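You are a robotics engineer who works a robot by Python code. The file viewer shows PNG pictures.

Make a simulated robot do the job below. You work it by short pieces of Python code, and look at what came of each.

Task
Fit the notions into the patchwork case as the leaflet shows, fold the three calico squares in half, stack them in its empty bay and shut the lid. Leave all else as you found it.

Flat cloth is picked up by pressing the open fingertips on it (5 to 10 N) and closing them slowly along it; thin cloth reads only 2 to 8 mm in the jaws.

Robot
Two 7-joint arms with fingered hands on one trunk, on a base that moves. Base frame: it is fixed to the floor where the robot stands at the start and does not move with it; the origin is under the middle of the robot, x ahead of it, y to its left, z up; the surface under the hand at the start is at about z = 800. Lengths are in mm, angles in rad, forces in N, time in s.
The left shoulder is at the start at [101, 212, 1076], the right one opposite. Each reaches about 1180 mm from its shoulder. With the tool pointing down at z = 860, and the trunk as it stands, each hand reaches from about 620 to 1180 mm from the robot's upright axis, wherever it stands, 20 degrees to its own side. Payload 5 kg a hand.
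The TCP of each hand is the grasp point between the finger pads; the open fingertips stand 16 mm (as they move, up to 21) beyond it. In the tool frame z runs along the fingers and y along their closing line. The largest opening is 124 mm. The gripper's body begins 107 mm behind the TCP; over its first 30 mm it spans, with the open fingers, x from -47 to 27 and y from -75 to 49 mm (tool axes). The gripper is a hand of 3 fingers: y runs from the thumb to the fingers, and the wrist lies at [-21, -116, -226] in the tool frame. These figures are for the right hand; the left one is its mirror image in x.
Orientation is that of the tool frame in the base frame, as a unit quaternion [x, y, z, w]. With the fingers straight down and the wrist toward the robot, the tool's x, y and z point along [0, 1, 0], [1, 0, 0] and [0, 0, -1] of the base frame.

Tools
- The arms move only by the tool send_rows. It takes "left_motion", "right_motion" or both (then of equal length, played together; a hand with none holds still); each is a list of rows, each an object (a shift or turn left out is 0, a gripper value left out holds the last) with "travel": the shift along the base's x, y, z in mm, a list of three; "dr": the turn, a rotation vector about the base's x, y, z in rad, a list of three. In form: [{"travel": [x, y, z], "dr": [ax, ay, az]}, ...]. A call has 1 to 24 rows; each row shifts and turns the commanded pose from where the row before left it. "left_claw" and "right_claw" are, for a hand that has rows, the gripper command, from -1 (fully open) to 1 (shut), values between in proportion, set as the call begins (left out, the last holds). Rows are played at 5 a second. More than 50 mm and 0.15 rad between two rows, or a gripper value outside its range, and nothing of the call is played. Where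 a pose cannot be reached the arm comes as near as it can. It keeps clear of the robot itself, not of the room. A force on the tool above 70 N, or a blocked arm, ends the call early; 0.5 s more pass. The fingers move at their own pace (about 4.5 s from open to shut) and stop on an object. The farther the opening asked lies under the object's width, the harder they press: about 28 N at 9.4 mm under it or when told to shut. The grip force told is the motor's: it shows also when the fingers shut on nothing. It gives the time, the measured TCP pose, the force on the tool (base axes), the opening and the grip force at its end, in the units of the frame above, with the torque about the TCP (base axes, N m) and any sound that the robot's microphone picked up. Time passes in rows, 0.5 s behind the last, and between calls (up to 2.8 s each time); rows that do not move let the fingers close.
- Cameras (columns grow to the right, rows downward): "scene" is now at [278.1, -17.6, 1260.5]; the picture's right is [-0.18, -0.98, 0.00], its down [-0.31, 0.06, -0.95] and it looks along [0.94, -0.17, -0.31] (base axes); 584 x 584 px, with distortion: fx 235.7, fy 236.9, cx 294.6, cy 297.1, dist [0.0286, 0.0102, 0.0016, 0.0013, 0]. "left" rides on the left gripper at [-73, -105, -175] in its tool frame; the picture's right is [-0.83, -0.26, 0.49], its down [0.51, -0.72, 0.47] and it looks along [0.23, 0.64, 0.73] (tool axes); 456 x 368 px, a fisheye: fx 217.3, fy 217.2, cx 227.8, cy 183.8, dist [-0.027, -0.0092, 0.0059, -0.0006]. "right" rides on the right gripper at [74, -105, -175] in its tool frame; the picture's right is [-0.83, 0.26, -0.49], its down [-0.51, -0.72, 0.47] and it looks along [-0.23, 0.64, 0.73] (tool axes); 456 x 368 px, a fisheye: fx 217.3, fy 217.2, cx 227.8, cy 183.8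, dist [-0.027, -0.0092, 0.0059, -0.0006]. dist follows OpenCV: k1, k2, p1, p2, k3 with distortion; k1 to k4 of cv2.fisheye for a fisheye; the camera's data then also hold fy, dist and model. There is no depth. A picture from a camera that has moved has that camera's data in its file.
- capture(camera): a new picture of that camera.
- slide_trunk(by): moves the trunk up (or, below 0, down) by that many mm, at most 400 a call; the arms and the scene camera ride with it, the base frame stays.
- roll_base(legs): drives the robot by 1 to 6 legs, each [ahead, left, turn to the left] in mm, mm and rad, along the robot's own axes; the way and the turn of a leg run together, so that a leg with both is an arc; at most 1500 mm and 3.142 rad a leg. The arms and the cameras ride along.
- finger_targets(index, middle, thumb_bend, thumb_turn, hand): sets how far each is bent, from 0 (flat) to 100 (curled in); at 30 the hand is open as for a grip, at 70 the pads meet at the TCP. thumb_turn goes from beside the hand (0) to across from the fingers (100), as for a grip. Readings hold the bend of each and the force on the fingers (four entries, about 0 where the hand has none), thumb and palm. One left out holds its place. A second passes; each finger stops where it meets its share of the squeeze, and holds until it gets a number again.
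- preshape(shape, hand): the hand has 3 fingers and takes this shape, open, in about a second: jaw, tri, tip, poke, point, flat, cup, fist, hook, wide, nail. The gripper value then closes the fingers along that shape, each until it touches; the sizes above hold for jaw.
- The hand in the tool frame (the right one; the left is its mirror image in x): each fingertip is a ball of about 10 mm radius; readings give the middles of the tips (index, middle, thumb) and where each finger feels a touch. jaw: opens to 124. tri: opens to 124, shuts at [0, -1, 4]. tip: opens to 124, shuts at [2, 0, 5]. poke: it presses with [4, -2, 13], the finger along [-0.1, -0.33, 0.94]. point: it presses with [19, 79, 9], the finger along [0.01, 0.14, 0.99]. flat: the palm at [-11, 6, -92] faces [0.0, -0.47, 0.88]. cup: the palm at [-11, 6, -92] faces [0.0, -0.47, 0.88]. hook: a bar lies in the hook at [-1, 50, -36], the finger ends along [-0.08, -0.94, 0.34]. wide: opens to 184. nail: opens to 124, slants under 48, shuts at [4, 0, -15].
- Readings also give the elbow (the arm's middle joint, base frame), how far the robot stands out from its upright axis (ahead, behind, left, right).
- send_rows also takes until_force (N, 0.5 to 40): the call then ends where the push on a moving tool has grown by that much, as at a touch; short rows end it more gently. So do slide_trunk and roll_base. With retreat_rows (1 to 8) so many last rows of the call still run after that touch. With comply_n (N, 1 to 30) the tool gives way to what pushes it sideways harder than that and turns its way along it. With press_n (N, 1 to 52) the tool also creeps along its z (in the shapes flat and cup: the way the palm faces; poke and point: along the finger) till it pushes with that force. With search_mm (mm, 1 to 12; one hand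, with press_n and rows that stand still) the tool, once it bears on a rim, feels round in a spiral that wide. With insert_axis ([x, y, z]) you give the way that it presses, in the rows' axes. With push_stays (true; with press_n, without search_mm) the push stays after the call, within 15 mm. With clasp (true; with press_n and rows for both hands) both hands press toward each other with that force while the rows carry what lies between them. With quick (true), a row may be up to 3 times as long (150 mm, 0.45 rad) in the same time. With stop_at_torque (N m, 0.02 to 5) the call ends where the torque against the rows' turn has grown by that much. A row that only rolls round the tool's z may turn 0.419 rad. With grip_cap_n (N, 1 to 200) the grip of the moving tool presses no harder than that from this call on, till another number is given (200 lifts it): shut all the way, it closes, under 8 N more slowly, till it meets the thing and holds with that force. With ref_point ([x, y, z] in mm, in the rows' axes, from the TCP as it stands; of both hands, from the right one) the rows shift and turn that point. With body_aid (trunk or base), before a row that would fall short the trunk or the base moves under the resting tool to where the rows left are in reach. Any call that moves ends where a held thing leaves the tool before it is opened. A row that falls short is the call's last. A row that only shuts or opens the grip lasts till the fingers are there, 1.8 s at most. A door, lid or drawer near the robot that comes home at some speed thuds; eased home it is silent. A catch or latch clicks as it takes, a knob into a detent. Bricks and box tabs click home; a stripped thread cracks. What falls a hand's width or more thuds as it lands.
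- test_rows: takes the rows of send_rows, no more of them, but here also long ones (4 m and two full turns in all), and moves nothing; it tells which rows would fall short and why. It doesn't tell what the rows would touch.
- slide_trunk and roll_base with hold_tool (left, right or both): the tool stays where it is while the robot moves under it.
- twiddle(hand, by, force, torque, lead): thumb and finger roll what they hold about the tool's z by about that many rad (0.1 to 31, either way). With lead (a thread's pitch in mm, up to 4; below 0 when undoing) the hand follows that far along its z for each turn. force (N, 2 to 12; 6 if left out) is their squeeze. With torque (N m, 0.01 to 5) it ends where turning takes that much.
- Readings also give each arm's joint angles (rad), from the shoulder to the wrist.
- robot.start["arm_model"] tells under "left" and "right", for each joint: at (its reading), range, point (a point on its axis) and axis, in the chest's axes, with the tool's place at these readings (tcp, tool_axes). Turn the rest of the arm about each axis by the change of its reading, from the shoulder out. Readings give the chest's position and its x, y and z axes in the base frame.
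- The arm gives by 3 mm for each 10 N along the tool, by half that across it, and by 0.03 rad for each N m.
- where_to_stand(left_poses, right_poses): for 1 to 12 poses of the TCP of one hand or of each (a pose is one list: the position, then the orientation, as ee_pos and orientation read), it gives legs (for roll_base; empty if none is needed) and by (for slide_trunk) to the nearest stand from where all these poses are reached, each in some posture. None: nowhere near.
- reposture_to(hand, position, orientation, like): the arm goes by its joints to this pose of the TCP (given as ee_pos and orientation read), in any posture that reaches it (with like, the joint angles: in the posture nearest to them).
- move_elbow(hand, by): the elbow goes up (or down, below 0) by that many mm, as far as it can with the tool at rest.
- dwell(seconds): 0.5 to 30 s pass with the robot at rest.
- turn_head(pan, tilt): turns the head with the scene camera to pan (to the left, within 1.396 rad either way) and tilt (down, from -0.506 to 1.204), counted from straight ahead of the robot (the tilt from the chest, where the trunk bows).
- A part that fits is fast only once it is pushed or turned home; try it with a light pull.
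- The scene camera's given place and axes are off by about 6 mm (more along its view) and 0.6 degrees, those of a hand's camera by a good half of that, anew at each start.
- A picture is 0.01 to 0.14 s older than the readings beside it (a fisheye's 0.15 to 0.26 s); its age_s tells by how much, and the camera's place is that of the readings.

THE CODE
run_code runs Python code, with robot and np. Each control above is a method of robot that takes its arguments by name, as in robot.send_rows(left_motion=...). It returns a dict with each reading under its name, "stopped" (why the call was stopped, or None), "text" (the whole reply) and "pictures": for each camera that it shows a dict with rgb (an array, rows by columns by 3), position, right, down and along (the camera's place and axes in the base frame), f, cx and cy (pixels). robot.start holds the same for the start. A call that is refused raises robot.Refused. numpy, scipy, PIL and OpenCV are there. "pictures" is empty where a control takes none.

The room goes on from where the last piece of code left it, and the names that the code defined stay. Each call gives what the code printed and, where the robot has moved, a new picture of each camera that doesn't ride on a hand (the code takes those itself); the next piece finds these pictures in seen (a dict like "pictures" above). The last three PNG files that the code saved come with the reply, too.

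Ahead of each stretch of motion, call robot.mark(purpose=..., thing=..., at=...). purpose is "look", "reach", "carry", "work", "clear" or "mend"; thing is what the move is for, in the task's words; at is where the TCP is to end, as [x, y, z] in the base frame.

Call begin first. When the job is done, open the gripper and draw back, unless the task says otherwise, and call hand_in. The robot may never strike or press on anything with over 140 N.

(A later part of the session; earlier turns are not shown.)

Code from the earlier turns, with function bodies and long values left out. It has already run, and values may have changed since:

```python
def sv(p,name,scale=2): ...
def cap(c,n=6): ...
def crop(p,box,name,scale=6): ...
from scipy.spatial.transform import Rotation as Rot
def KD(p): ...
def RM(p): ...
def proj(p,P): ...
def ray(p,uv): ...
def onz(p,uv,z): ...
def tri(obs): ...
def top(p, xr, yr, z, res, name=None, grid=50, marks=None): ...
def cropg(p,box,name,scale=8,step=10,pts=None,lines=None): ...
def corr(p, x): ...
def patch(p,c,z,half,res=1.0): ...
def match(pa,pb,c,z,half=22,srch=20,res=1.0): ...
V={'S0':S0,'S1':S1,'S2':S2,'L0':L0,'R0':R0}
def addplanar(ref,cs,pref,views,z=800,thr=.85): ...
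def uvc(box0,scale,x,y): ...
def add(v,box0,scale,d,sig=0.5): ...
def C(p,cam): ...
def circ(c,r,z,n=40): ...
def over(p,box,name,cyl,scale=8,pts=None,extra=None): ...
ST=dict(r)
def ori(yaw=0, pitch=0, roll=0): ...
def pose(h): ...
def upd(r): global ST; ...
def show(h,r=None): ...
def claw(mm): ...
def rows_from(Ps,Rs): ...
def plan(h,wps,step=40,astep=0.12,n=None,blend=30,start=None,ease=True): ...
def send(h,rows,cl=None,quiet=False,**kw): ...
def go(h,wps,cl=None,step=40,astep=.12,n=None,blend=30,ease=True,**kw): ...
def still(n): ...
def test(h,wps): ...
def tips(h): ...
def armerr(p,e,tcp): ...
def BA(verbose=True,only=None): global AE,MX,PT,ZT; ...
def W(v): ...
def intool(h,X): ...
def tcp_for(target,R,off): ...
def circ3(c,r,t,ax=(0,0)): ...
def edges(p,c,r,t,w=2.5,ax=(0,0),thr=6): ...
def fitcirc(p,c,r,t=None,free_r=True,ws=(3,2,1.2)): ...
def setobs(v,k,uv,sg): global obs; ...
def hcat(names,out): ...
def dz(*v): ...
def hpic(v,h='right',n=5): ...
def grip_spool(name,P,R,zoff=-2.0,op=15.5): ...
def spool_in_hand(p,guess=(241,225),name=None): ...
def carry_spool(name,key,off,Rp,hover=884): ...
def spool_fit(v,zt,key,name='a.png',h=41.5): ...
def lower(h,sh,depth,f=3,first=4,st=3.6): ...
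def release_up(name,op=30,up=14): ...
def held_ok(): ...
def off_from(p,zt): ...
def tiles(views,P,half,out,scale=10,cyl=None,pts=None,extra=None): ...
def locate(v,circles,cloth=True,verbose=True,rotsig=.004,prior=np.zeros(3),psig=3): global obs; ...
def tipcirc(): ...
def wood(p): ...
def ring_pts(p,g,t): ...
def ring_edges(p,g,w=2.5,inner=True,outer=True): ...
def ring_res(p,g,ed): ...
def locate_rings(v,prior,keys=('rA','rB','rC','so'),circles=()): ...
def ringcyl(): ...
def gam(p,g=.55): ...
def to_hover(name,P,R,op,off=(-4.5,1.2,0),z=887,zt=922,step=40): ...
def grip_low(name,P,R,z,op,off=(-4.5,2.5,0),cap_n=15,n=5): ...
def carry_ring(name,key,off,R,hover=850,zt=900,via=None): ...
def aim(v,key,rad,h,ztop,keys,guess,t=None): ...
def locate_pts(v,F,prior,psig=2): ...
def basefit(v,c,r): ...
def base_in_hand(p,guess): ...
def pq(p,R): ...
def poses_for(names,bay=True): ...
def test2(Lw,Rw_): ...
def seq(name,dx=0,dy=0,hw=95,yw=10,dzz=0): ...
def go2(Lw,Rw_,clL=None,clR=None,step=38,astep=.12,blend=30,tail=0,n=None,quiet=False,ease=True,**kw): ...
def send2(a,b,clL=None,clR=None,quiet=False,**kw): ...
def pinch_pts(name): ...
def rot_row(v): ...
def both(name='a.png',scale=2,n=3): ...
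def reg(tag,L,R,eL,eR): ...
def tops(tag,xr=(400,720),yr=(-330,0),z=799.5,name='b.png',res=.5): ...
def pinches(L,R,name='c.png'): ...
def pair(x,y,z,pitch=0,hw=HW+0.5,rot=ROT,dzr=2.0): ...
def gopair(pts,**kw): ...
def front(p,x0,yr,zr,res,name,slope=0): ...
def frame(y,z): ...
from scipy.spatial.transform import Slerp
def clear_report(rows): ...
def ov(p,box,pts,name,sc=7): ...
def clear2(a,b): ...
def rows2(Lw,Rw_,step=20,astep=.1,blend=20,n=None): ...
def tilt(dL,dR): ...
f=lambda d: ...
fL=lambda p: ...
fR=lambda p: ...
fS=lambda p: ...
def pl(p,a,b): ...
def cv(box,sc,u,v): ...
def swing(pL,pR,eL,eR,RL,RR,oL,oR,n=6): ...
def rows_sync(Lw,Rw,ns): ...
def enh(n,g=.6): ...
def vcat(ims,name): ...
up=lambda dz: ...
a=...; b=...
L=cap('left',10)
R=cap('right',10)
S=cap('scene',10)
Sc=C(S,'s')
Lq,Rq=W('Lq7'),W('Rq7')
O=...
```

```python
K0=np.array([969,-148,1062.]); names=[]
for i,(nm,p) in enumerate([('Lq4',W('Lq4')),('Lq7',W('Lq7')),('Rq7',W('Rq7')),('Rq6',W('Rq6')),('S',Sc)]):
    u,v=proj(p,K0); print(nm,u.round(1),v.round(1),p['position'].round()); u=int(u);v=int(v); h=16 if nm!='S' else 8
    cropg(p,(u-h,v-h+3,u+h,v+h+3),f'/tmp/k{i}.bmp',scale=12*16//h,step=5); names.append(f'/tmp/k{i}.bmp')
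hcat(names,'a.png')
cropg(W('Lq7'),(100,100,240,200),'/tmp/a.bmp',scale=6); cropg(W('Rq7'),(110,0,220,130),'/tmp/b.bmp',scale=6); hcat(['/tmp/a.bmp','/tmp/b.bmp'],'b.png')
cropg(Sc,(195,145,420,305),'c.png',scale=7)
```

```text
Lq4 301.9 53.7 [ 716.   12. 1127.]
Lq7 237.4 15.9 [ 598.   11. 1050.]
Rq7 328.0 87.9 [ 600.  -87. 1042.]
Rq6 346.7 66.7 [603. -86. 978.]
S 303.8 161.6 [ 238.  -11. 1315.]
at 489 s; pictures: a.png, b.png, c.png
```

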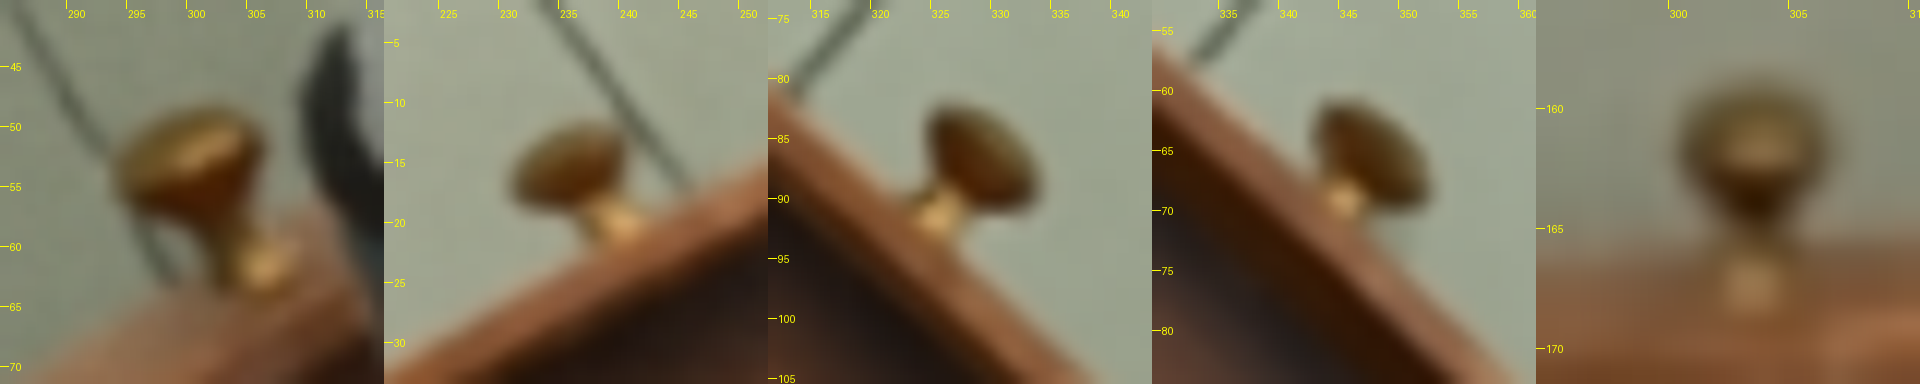

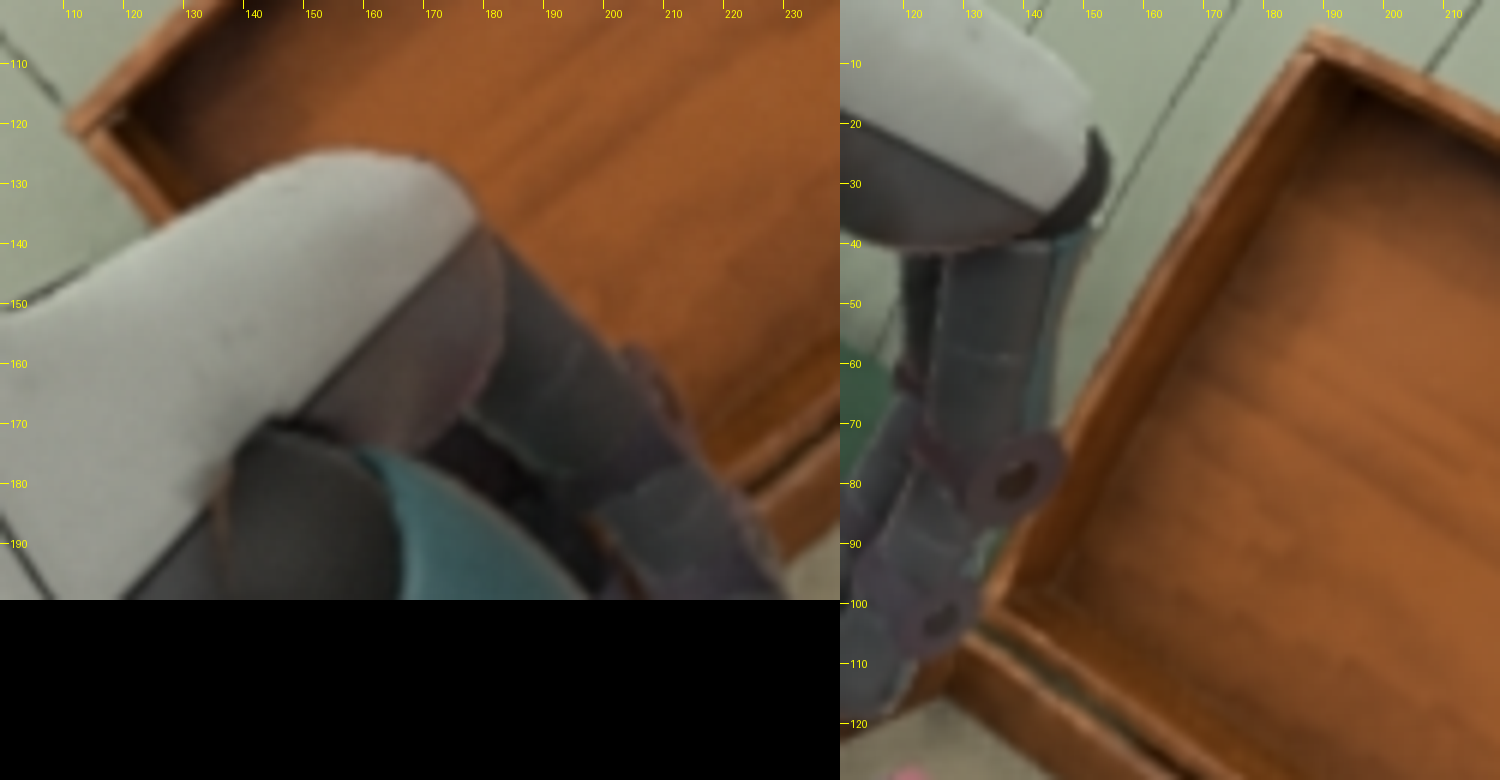

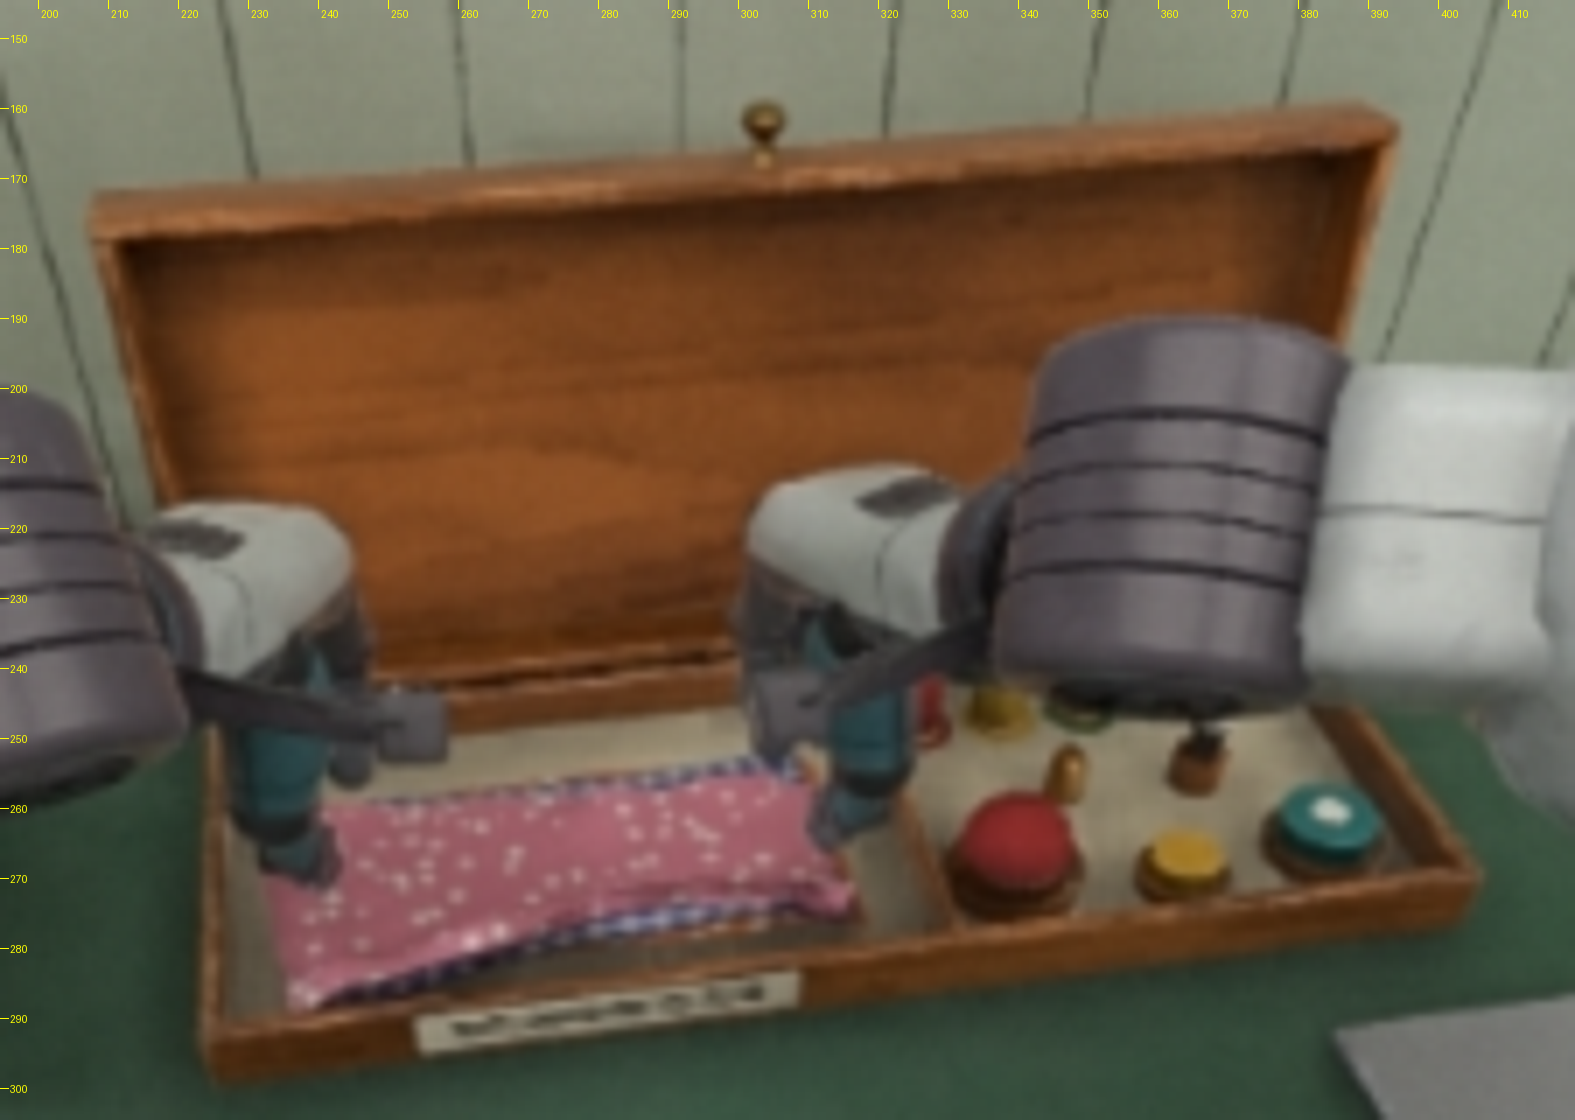

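```python
o=[(W('Lq4'),(300.2,52.8)),(W('Lq7'),(235.8,15.2)),(W('Rq7'),(329.3,86.3)),(W('Rq6'),(347.8,65.3)),(Sc,(303.6,161.5))]
K,e=tri(o); print('knob',K.round(1),e)
print('dia',[round(float(np.linalg.norm(ray(p,a)-ray(p,b))*np.linalg.norm(K-p['position'])),1) for p,a,b in[(W('Lq4'),(294,55.5),(306.5,50.5)),(W('Rq7'),(325,82.5),(334,90)),(Sc,(300.5,161.5),(306.7,161.5))]])
print('base',tri([(W('Lq4'),(305.5,62.5)),(Sc,(303.5,168))]))
print('lid TL',tri([(W('Lq7'),(110.7,120.5)),(W('Rq7'),(187.7,6)),(Sc,(207.5,178.3))]))
cropg(W('Lq7'),(210,270,280,325),'/tmp/a.bmp',scale=8); cropg(W('Rq7'),(20,125,90,180),'/tmp/b.bmp',scale=8); cropg(W('Rq4'),(40,140,110,195),'/tmp/c.bmp',scale=8); hcat(['/tmp/a.bmp','/tmp/b.bmp','/tmp/c.bmp'],'a.png')
cropg(W('Lq2'),(90,150,200,230),'/tmp/a.bmp',scale=6); cropg(W('Rq2'),(75,165,145,225),'/tmp/b.bmp',scale=9); cropg(W('Rq6'),(110,60,180,120),'/tmp/c.bmp',scale=9); hcat(['/tmp/b.bmp','/tmp/c.bmp'],'b.png')
cropg(W('Lq2'),(310,270,380,330),'/tmp/a.bmp',scale=9); cropg(W('Rq2'),(260,275,330,335),'/tmp/b.bmp',scale=9); cropg(W('Rq4'),(285,285,355,345),'/tmp/c.bmp',scale=9); hcat(['/tmp/a.bmp','/tmp/b.bmp','/tmp/c.bmp'],'c.png')
```

```text
knob [ 967.6 -146.8 1064.4] [array([ 0.8, -0.4]), array([ 0.5, -0.3]), array([-0.8,  0.1]), array([-0.6, -0.2]), array([-0.1, -0.7])]
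dia [18.9, 19.0, 17.7]
base (array([ 969.69, -147.52, 1046.71]), [array([0.9, 0.9]), array([-0.1, -0.7])])
lid TL (array([ 938.14,  122.45, 1046.21]), [array([1.3, 0.2]), array([-1.4, -0.5]), array([ 0.2, -0.9])])
at 489 s; pictures: a.png, b.png, c.png
```

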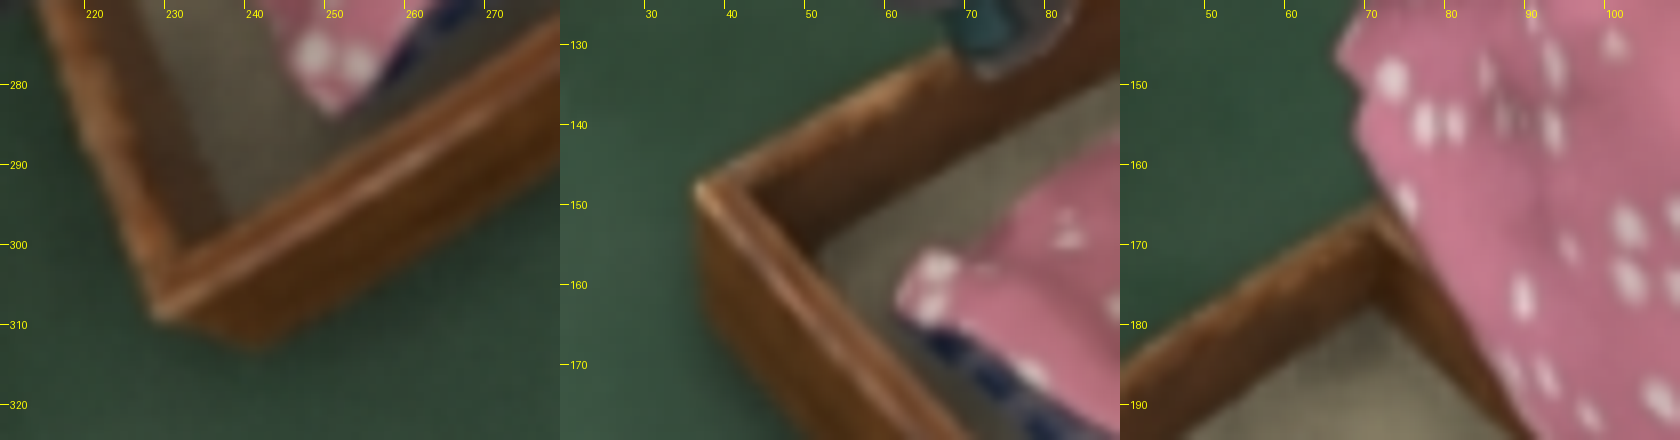

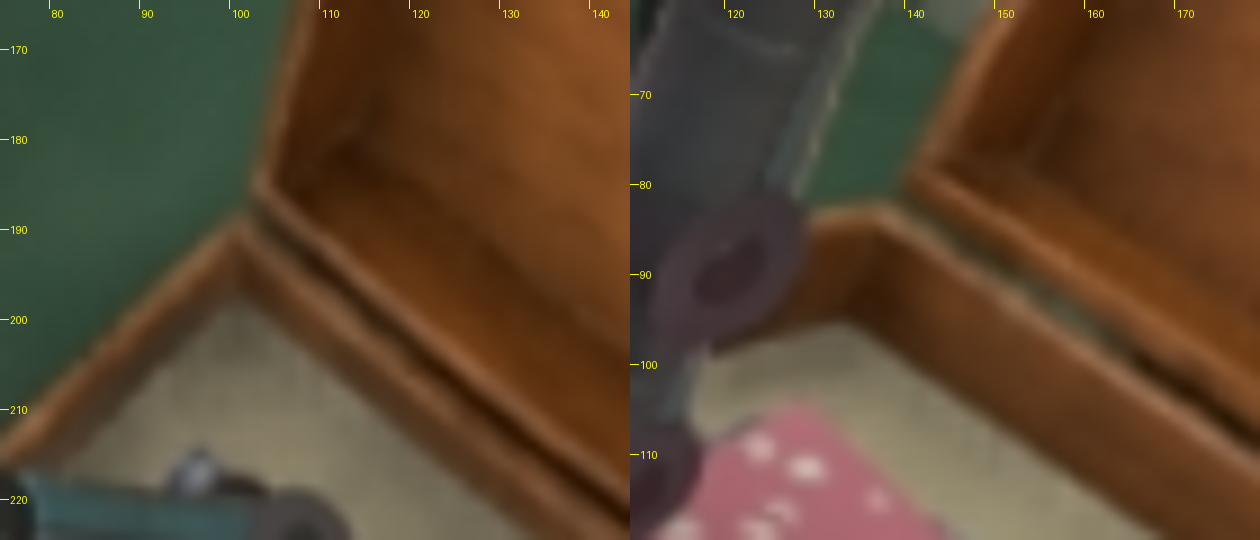

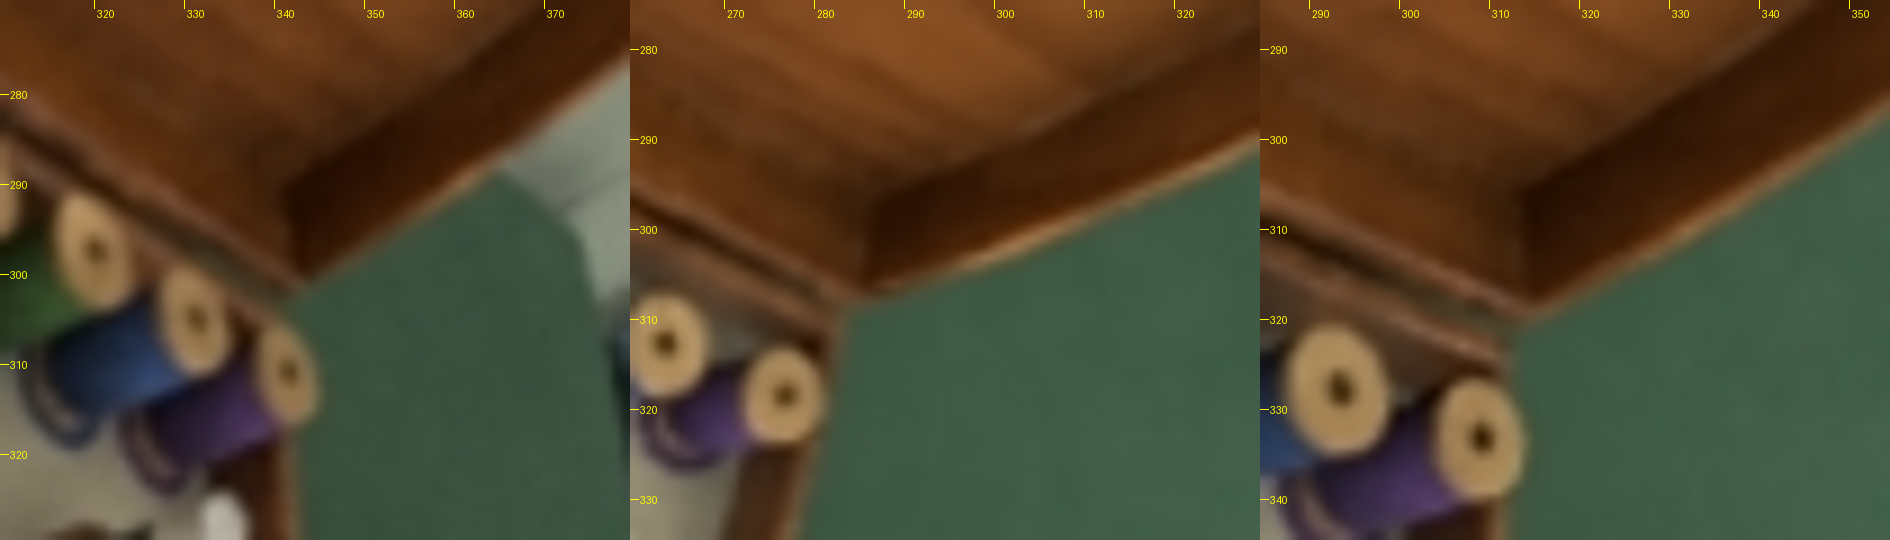

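```python
FL,e=tri([(W('Lq7'),(229,309.5)),(W('Rq7'),(36.3,147.5)),(Sc,(223.3,292.7))]); print('case FL',FL.round(1),e)
BL,e=tri([(W('Rq2'),(101,188)),(W('Rq6'),(137,81.7)),(W('Rq4'),(71.5,165))]); print('case BL',BL.round(1),e)
LB,e=tri([(W('Rq2'),(102.5,185.5)),(W('Rq6'),(139.5,80)),(W('Rq7'),(132.7,100.5))]); print('lid BL',LB.round(1),e)
TL=np.array([938.1,122.5,1046.2])
print('case depth',np.linalg.norm(BL-FL),'lid len',np.linalg.norm(TL-LB),'open',np.degrees(np.arctan2(TL[2]-LB[2],-(TL[0]-LB[0]))))
LR,e=tri([(W('Lq2'),(343.3,302)),(W('Rq2'),(285,309)),(W('Rq4'),(315,320.3))]); print('lid BR',LR.round(1),e, 'yaw',np.degrees(np.arctan2(LR[0]-LB[0],LB[1]-LR[1])))
TR,e=tri([(W('Lq2'),(410.5,248)),(W('Rq2'),(354,278)),(Sc,(394.3,163))]); print('lid TR',TR.round(1),e)
FR,e=tri([(W('Rq7'),(341,348)),(Sc,(406.3,269.5))]); print('case FR',FR.round(1),e)
```

```text
case FL [708.9 119.  831.7] [array([-0. , -0.8]), array([-0.7,  1. ]), array([-0.2, -0.3])]
case BL [920.  123.  836.1] [array([0.2, 0.3]), array([-0.4, -0. ]), array([ 0.1, -0.4])]
lid BL [926.5 123.3 840. ] [array([0.6, 0.1]), array([ 0. , -0.6]), array([-0.7,  0.3])]
case depth 211.16669647494138 lid len 206.51061210109373 open 93.20696805897781
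lid BR [ 935.4 -417.1  844.7] [array([0.5, 0.3]), array([ 0.1, -0.5]), array([-0.6,  0.3])] yaw 0.9365354509973975
lid TR [ 963.2 -423.7 1046.4] [array([0.7, 1.6]), array([-1.4, -1.2]), array([ 0.3, -0.9])]
case FR [ 718.3 -423.7  836.6] [array([-0.2,  0.1]), array([ 0. , -0.1])]
at 489 s; pictures: none, as the robot has not moved
```

```python
yawc=np.radians(1.3); AX=np.array([-np.sin(yawc),np.cos(yawc),0]); FW=np.array([np.cos(yawc),np.sin(yawc),0]); UP=np.array([0,0,1.])
K=np.array([968.3,-147,1063.5]); H=np.array([930,-147.9,832.5]); OPEN=95.5
def hand(t): t=np.radians(t); return frame(AX,FW*np.sin(t)-UP*np.cos(t))
def arc(P,a): return H+Rot.from_rotvec(-AX*np.radians(a)).apply(P-H)
print(arc(K,OPEN),arc(K,45))
T0,T1=28,62
def tcp(a,P=K,off=np.array([2,0,5.])):
    R_=hand(T0+(T1-T0)*a/OPEN); return arc(P,a)-R_.apply(off),R_
pre=(tcp(0)[0]+np.array([-22,0,50]),hand(T0))
wR=[((800,-150,1040),Slerp([0,1],Rot.concatenate([pose('right')[1],hand(T0)]))(.5)),pre,tcp(0)]+[tcp(a) for a in np.linspace(0,OPEN,9)[1:]]
for p,R_ in wR: print(np.round(p),'wrist',(p+R_.apply([-21,-116,-226])).round(),'cam',(p+R_.apply([74,-105,-175])).round())
test('right',wR); test('left',[((560,260,1000),ori(-10,14))])
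```

```text
[ 696.45 -153.17  848.49] [ 793.78 -150.96 1022.93]
[ 800 -150 1040] wrist [ 666. -248. 1233.] cam [ 622. -180. 1161.]
[ 946. -147. 1119.] wrist [ 861. -265. 1328.] cam [ 801. -255. 1239.]
[ 968. -147. 1069.] wrist [ 883. -265. 1278.] cam [ 823. -255. 1189.]
[ 919. -148. 1072.] wrist [ 819. -266. 1274.] cam [ 765. -257. 1180.]
[ 870. -149. 1064.] wrist [ 755. -268. 1259.] cam [ 709. -258. 1161.]
[ 824. -150. 1047.] wrist [ 695. -269. 1232.] cam [ 656. -259. 1132.]
[ 783. -151. 1021.] wrist [ 640. -270. 1196.] cam [ 609. -260. 1093.]
[ 747. -152.  987.] wrist [ 593. -272. 1150.] cam [ 569. -261. 1045.]
[ 720. -153.  946.] wrist [ 554. -272. 1098.] cam [ 538. -262.  991.]
[ 702. -153.  901.] wrist [ 524. -273. 1039.] cam [ 517. -262.  932.]
[ 693. -153.  853.] wrist [ 506. -274.  977.] cam [ 506. -263.  869.]
every row is in reach
right fingertips at the last pose, as now bent (base frame): [[694.0, -130.0, 843.0], [705.0, -129.0, 865.0], [697.0, -176.0, 851.0]]
left hand would fall short: row 1 (row 1: joint 4 at its end (1 is at the shoulder); short by 50.0 mm and 0.0 rad; the last pose is in reach with the trunk moved by 100.0 mm; with body_aid the robot looks for a place from which the rows are in reach)
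left fingertips at the last pose, as now bent (base frame): [[582.0, 249.0, 1001.0], [586.0, 272.0, 1001.0], [538.0, 265.0, 991.0]]
at 489 s; pictures: scene
```

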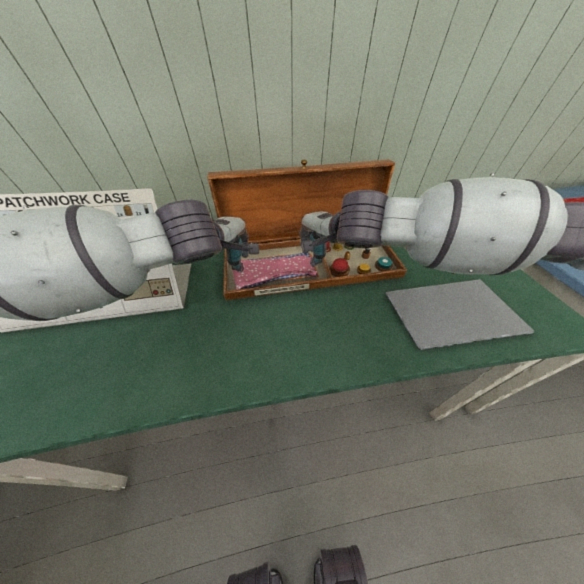

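```python
LREST=((625,150,935),ori(-10,5))
r=test('left',[((700,80,925),ori(-10,10)),LREST])
if 'every row is in reach' in r['text']:
    robot.mark(purpose='reach',thing='lid knob',at=[float(v) for v in pre[0]])
    upd(robot.preshape(shape='tip',hand='right')); print(ST['right_fingertips'],ST['right_opening'])
    a,b=rows2([((700,80,925),ori(-10,10)),LREST],[((800,-145,1050),wR[0][1]),((900,-147,1125),hand(T0)),pre],step=32,astep=.13,blend=50)
    clear2(a,b); print(len(a))
    send2(a+still(2),b+still(2),None,claw(46)); print(ST['right_fingertips'])
    L,R=both('a.png',n=5); reg('k1',L,R,AE['L45'],AE['R45'])
```

```text
every row is in reach
left fingertips at the last pose, as now bent (base frame): [[647.0, 139.0, 932.0], [651.0, 162.0, 932.0], [602.0, 155.0, 930.0]]
[[0.5, 71.3, 2.8], [-13.2, -3.0, -54.9], [-0.3, -71.1, 3.7]] 118.0
[(64, 0, 0, 196.3), (81, 0, 0, 204.7), (103, 0, 0, 217.6), (128, 0, 0, 233.4), (155, 0, 0, 252.1), (184, 0, 0, 272.8), (206, 4, 4, 294.8), (223, 4, 4, 317.9), (241, 4, 4, 341.8), (260, 4, 4, 366.5), (280, 4, 4, 391.9), (301, 4, 4, 417.8), (323, 4, 4, 444.4), (342, 4, 4, 465.5), (350, 4, 4, 474.2)]
15
[left] t=493.9 p=[625.8 150.4 935.4] yaw/pitch/roll=[-10.14   5.31  -0.26] F=[-0.2, 0.0, -0.5] T=[-0.04, -0.08, 0.01] open=27.0 grip=0.1 ff=[0.0, 0.0, 0.0, 0.1, 0.0, 0.0] stopped=None
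[right] t=493.9 p=[ 945.9 -146.5 1118.4] yaw/pitch/roll=[ 90.94   0.   -27.77] F=[-0.1, -0.2, 0.1] T=[0.0, -0.02, 0.01] open=46.8 grip=0.0 ff=[0.0, 0.0, 0.0, 0.0, 0.0, 0.0] stopped=None
   > left_mean force: [-0.28, -0.01, -0.79]
   > right_mean force: [0.09, -0.33, 0.04]
   > left joints allow a turn about the tool's z of: [4.189, -1.745]
   > right joints allow a turn about the tool's z of: [3.84, -1.92]
   > stops so far: 1
elbows [345.0, 612.1, 1124.0] [483.0, -472.1, 1228.9]
[[1.6, 32.4, 5.3], [-13.0, -3.9, -55.9], [0.6, -34.7, 3.4]]
at 494 s; pictures: scene, a.png
```

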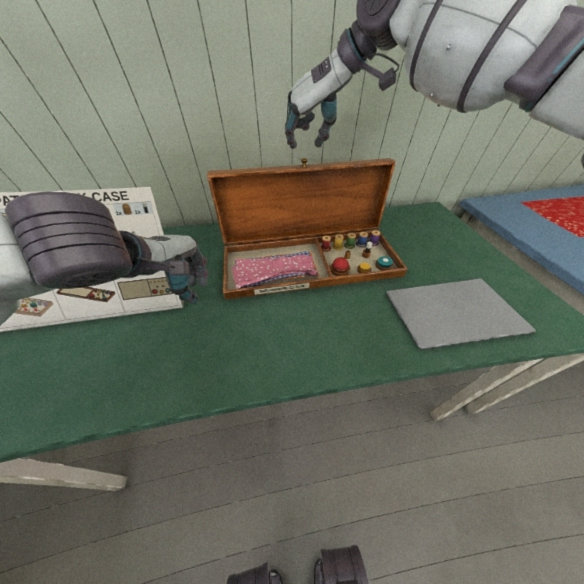

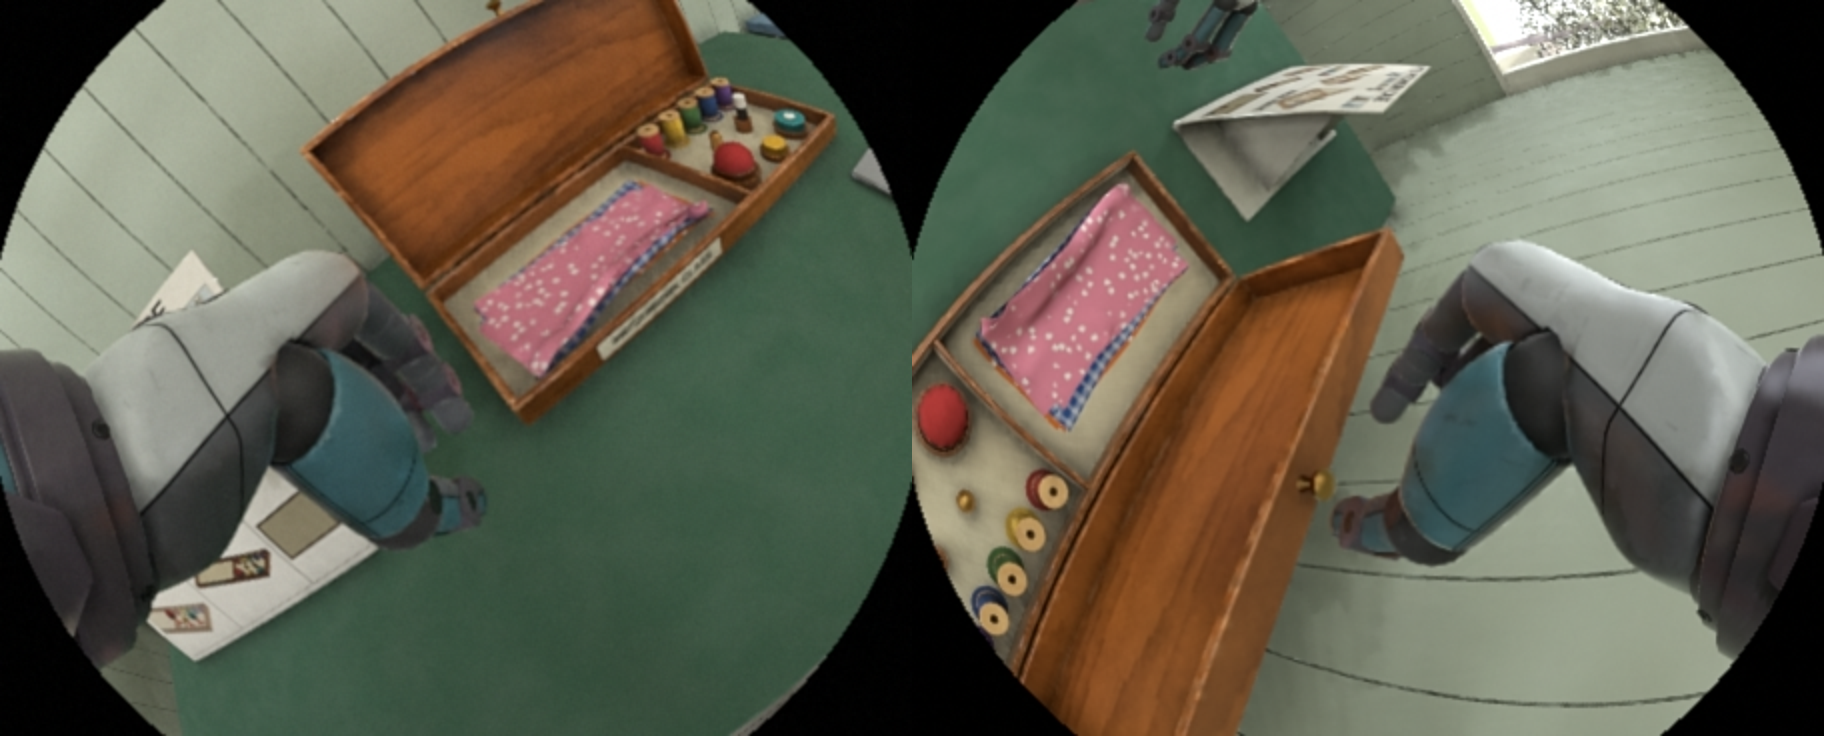

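```python
L=cap('left',8); R=cap('right',8); reg('k1',L,R,AE['L45'],AE['R45']); S=cap('scene',8); Sk=C(S,'s')
top(W('Rk1'),(700,950),(-210,140),815,.4,'/tmp/a.bmp'); top(W('Lk1'),(700,950),(-210,140),815,.4,'/tmp/b.bmp'); hcat(['/tmp/a.bmp','/tmp/b.bmp'],'a.png')
tp=tips('right'); pts=[(K,9.5,'cyan'),(tp[0],10,'lime'),(tp[2],10,'lime')]
cropg(W('Rk1'),(180,185,260,285),'/tmp/a.bmp',scale=8,pts=[proj(W('Rk1'),x[0]) for x in pts]); cropg(Sk,(275,125,335,175),'/tmp/b.bmp',scale=16,pts=[proj(Sk,x[0]) for x in pts]); hcat(['/tmp/a.bmp','/tmp/b.bmp'],'b.png')
cropg(Sk,(200,215,415,305),'c.png',scale=8,step=0)
```

```text
at 494 s; pictures: a.png, b.png, c.png
```

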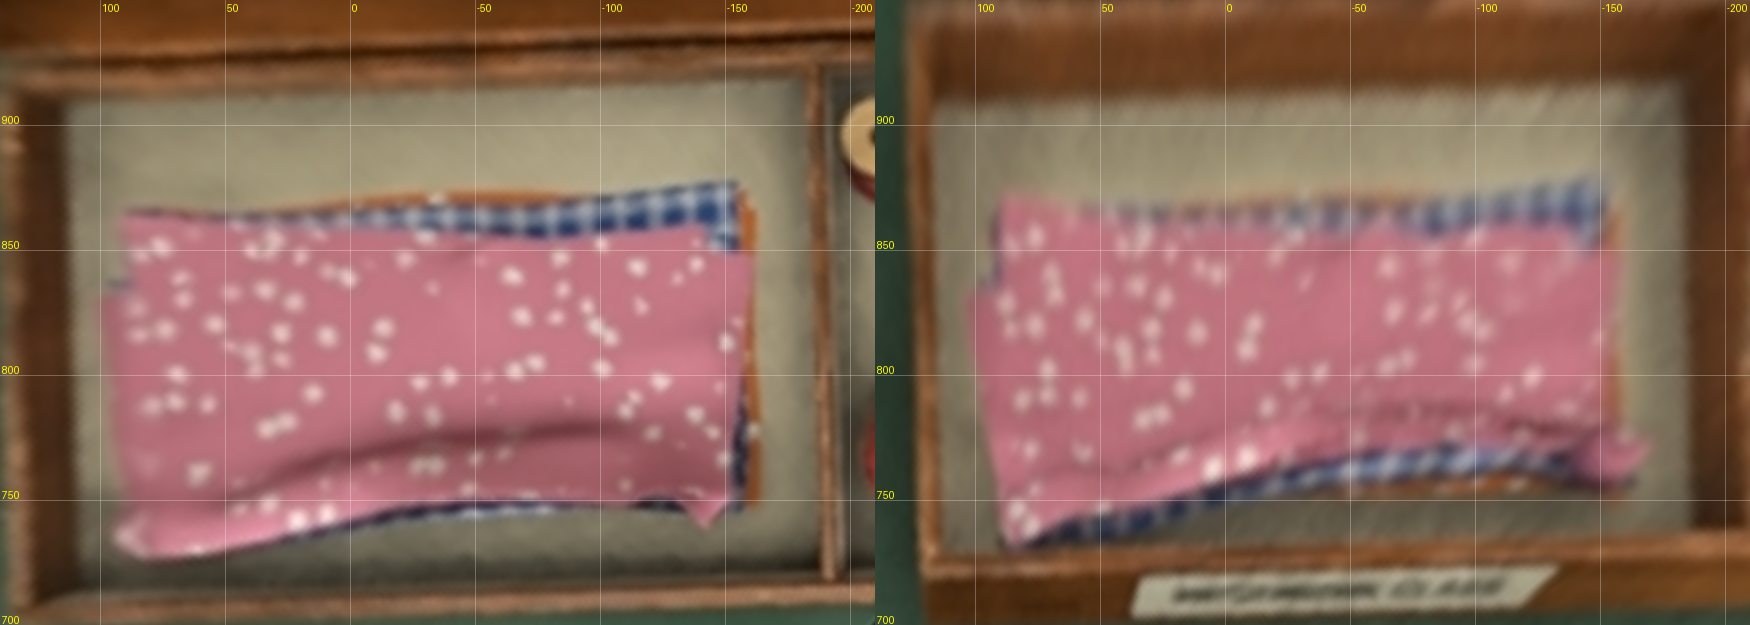

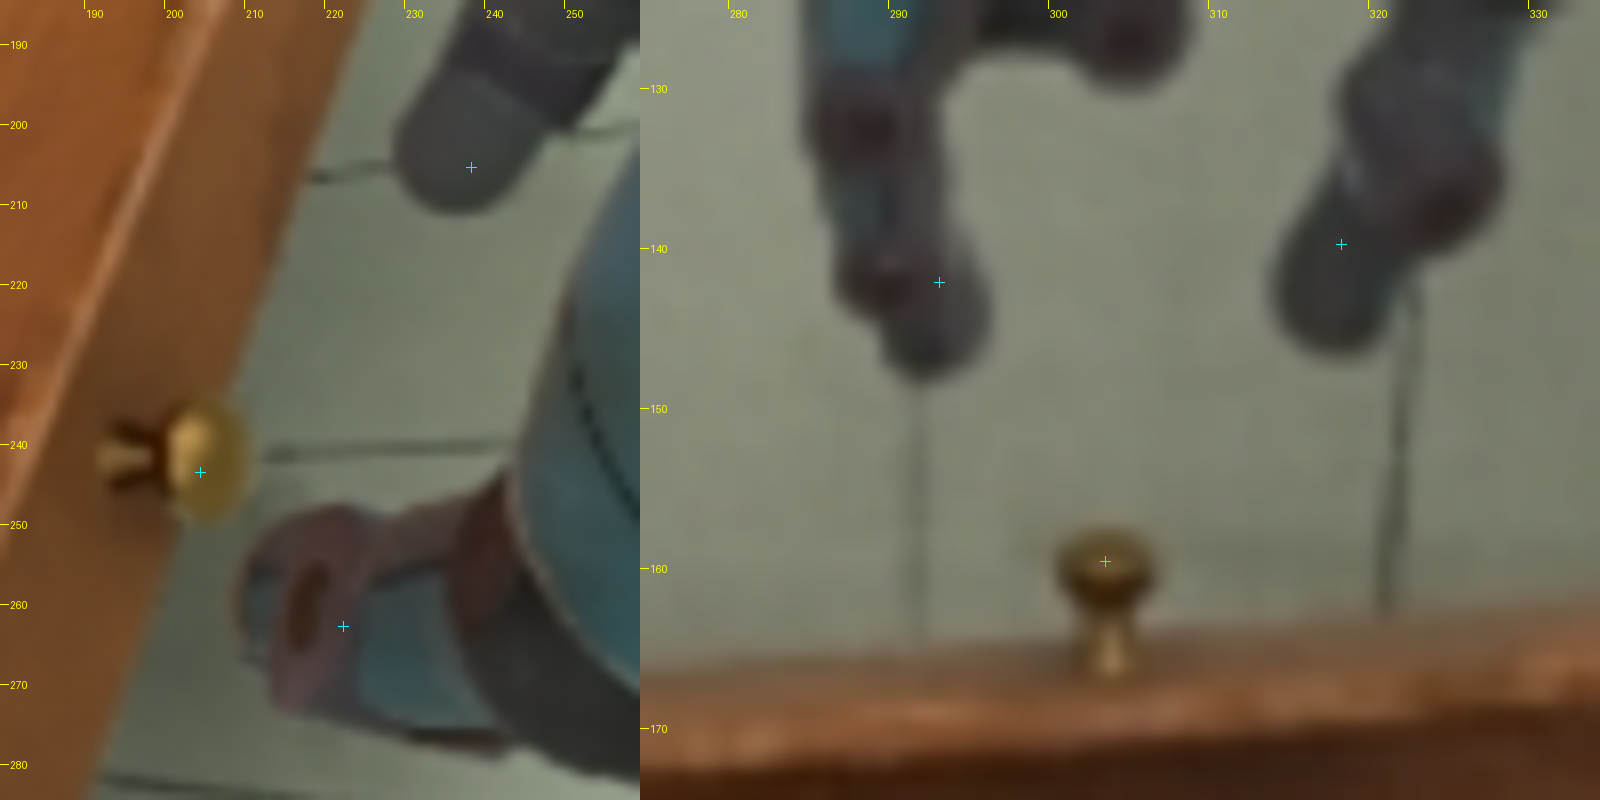

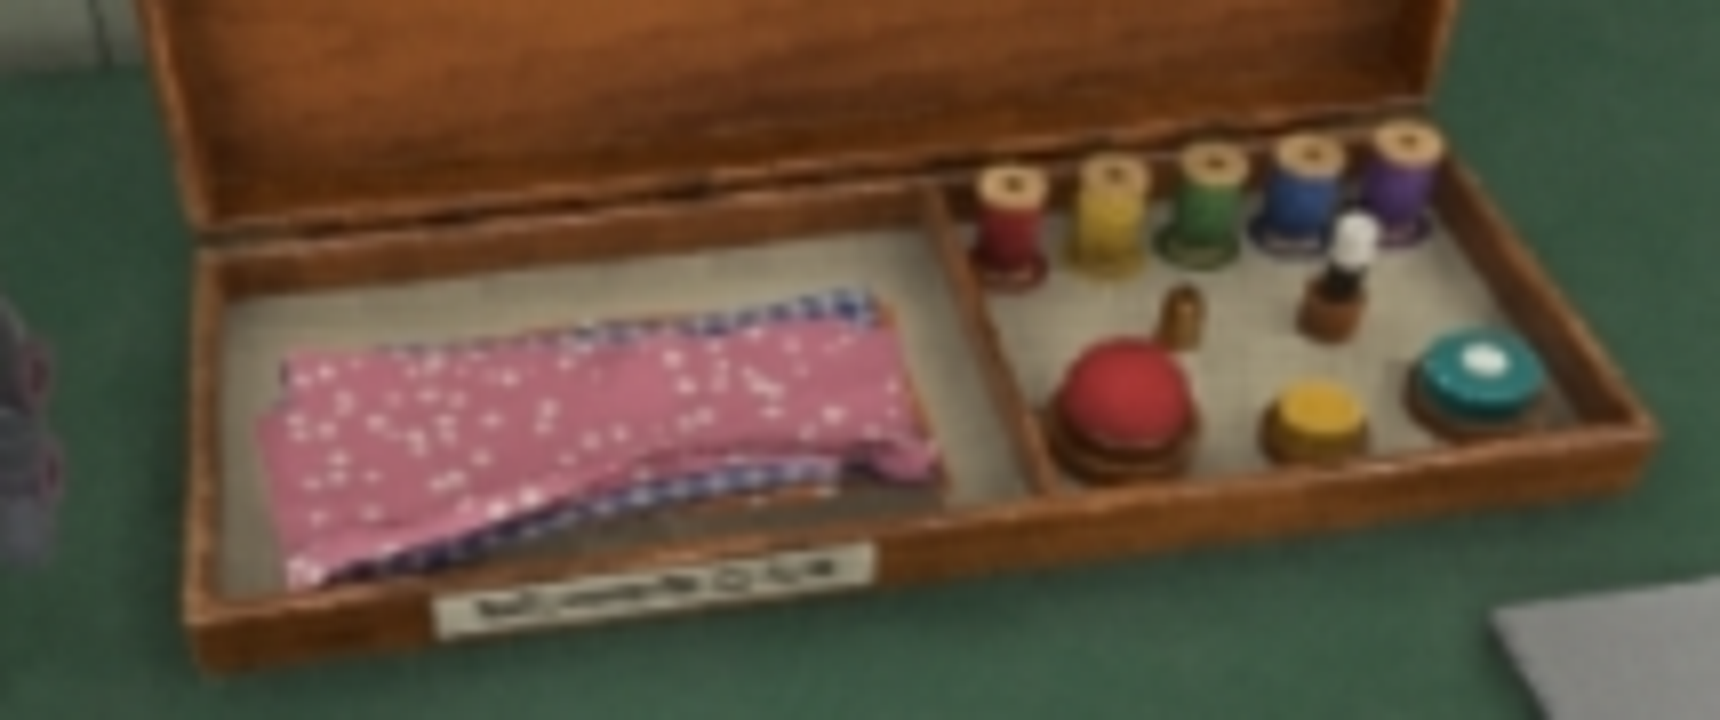

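```python
from scipy.optimize import least_squares
Rc=corr(V['Rk1'],MX['r'])
print('tips in hand cam (told)',[proj(Rc,t).round(1) for t in tp])
def res(v):
    e=v[:3]; k=v[3:]
    return np.concatenate([(proj(Rc,k-e)-[205.7,241.7])*1.0,(proj(Sk,tp[0]+e)-[293,144.5])*1.5,(proj(Sk,tp[2]+e)-[317.8,142.6])*1.5,(proj(Sk,k)-[303.6,159.8])*2,(k-K)/2.5,(e-[-3,1.3,-2.5])/5])
s=least_squares(res,np.r_[-3,1,-3,K]); print(s.x.round(1),s.fun.round(1)); Kt=s.x[3:]-s.x[:3]; print('knob in told frame',Kt.round(1))
d=ray(Rc,(205.7,241.7)); print(d.round(2),np.linalg.norm(Kt-Rc['position']), 'apparent dia',np.linalg.norm(ray(Rc,(205.3,233.7))-ray(Rc,(206,249.7)))*np.linalg.norm(Kt-Rc['position']))
```

```text
tips in hand cam (told) [array([235.4, 202.9]), array([279.5, 215.8]), array([218.8, 260. ])]
[  -1.4    0.8   -5.3  967.8 -146.6 1063.5] [-0.2  0.2  0.   0.4  0.3 -0.4 -0.2 -0.2 -0.2  0.2 -0.   0.3 -0.1 -0.6]
knob in told frame [ 969.2 -147.4 1068.8]
[ 0.64  0.41 -0.65] 254.87864762967487 apparent dia 18.866943562292718
at 494 s; pictures: none, as the robot has not moved
```

```python
K=np.array([967.7,-146.6,1062.5]); H=np.array([930,-147.5,832.5]); e0=np.array([-1.4,.8,-5.3]); e1=np.array([-3,1.3,-2.5])
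def tcp(a,off=np.array([1.5,-.7,4.8])):
    f=a/OPEN; R_=hand(T0+(T1-T0)*f); return arc(K,a)-R_.apply(off)-(e0+(e1-e0)*min(1,f)),R_
g0=tcp(0); print(g0[0].round(1))
robot.mark(purpose='reach',thing='lid knob',at=[float(v) for v in g0[0]])
send('right',plan('right',[g0],step=14)+still(1),cl=claw(36))
send('right',still(7),cl=1,grip_cap_n=15); print(ST['right_fingertips'],ST.get('right_touch'))
R=cap('right',5); S=cap('scene',6); Sk=C(S,'s')
cropg(R,(180,185,260,285),'/tmp/a.bmp',scale=8); cropg(Sk,(275,135,335,185),'/tmp/b.bmp',scale=16); hcat(['/tmp/a.bmp','/tmp/b.bmp'],'b.png')
```

```text
[ 968.2 -146.7 1072.7]
[right] t=495.4 p=[ 968.9 -146.5 1073. ] yaw/pitch/roll=[ 91.53  -0.03 -28.24] F=[-0.2, -0.1, 0.1] T=[-0.01, -0.04, 0.0] open=32.2 grip=0.0 ff=[0.0, 0.0, 0.1, 0.1, 0.0, 0.0] stopped=None
   > right joints allow a turn about the tool's z of: [3.84, -1.92]
   > stops so far: 1
[right] t=498.3 p=[ 969.  -146.9 1072.7] yaw/pitch/roll=[ 91.5   -0.14 -28.24] F=[0.8, -2.1, 0.2] T=[-0.07, -0.07, -0.04] open=12.7 grip=15.3 ff=[13.3, 0.1, 0.1, 0.0, 15.2, 0.0] stopped=None
   > left_mean force: [-0.23, -0.18, -0.59]
   > right_mean force: [0.3, -0.5, 0.12]
   > right_touch: [[2.0, 9.1, 3.5], -, [2.4, -10.4, 4.3]]
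   > right joints allow a turn about the tool's z of: [3.84, -1.92]
   > stops so far: 1
[[3.8, 16.0, 5.7], [-12.9, -3.0, -71.2], [0.0, -17.1, 2.3]] [[2.0, 9.1, 3.5], None, [2.4, -10.4, 4.3]]
at 498 s; pictures: scene, b.png
```

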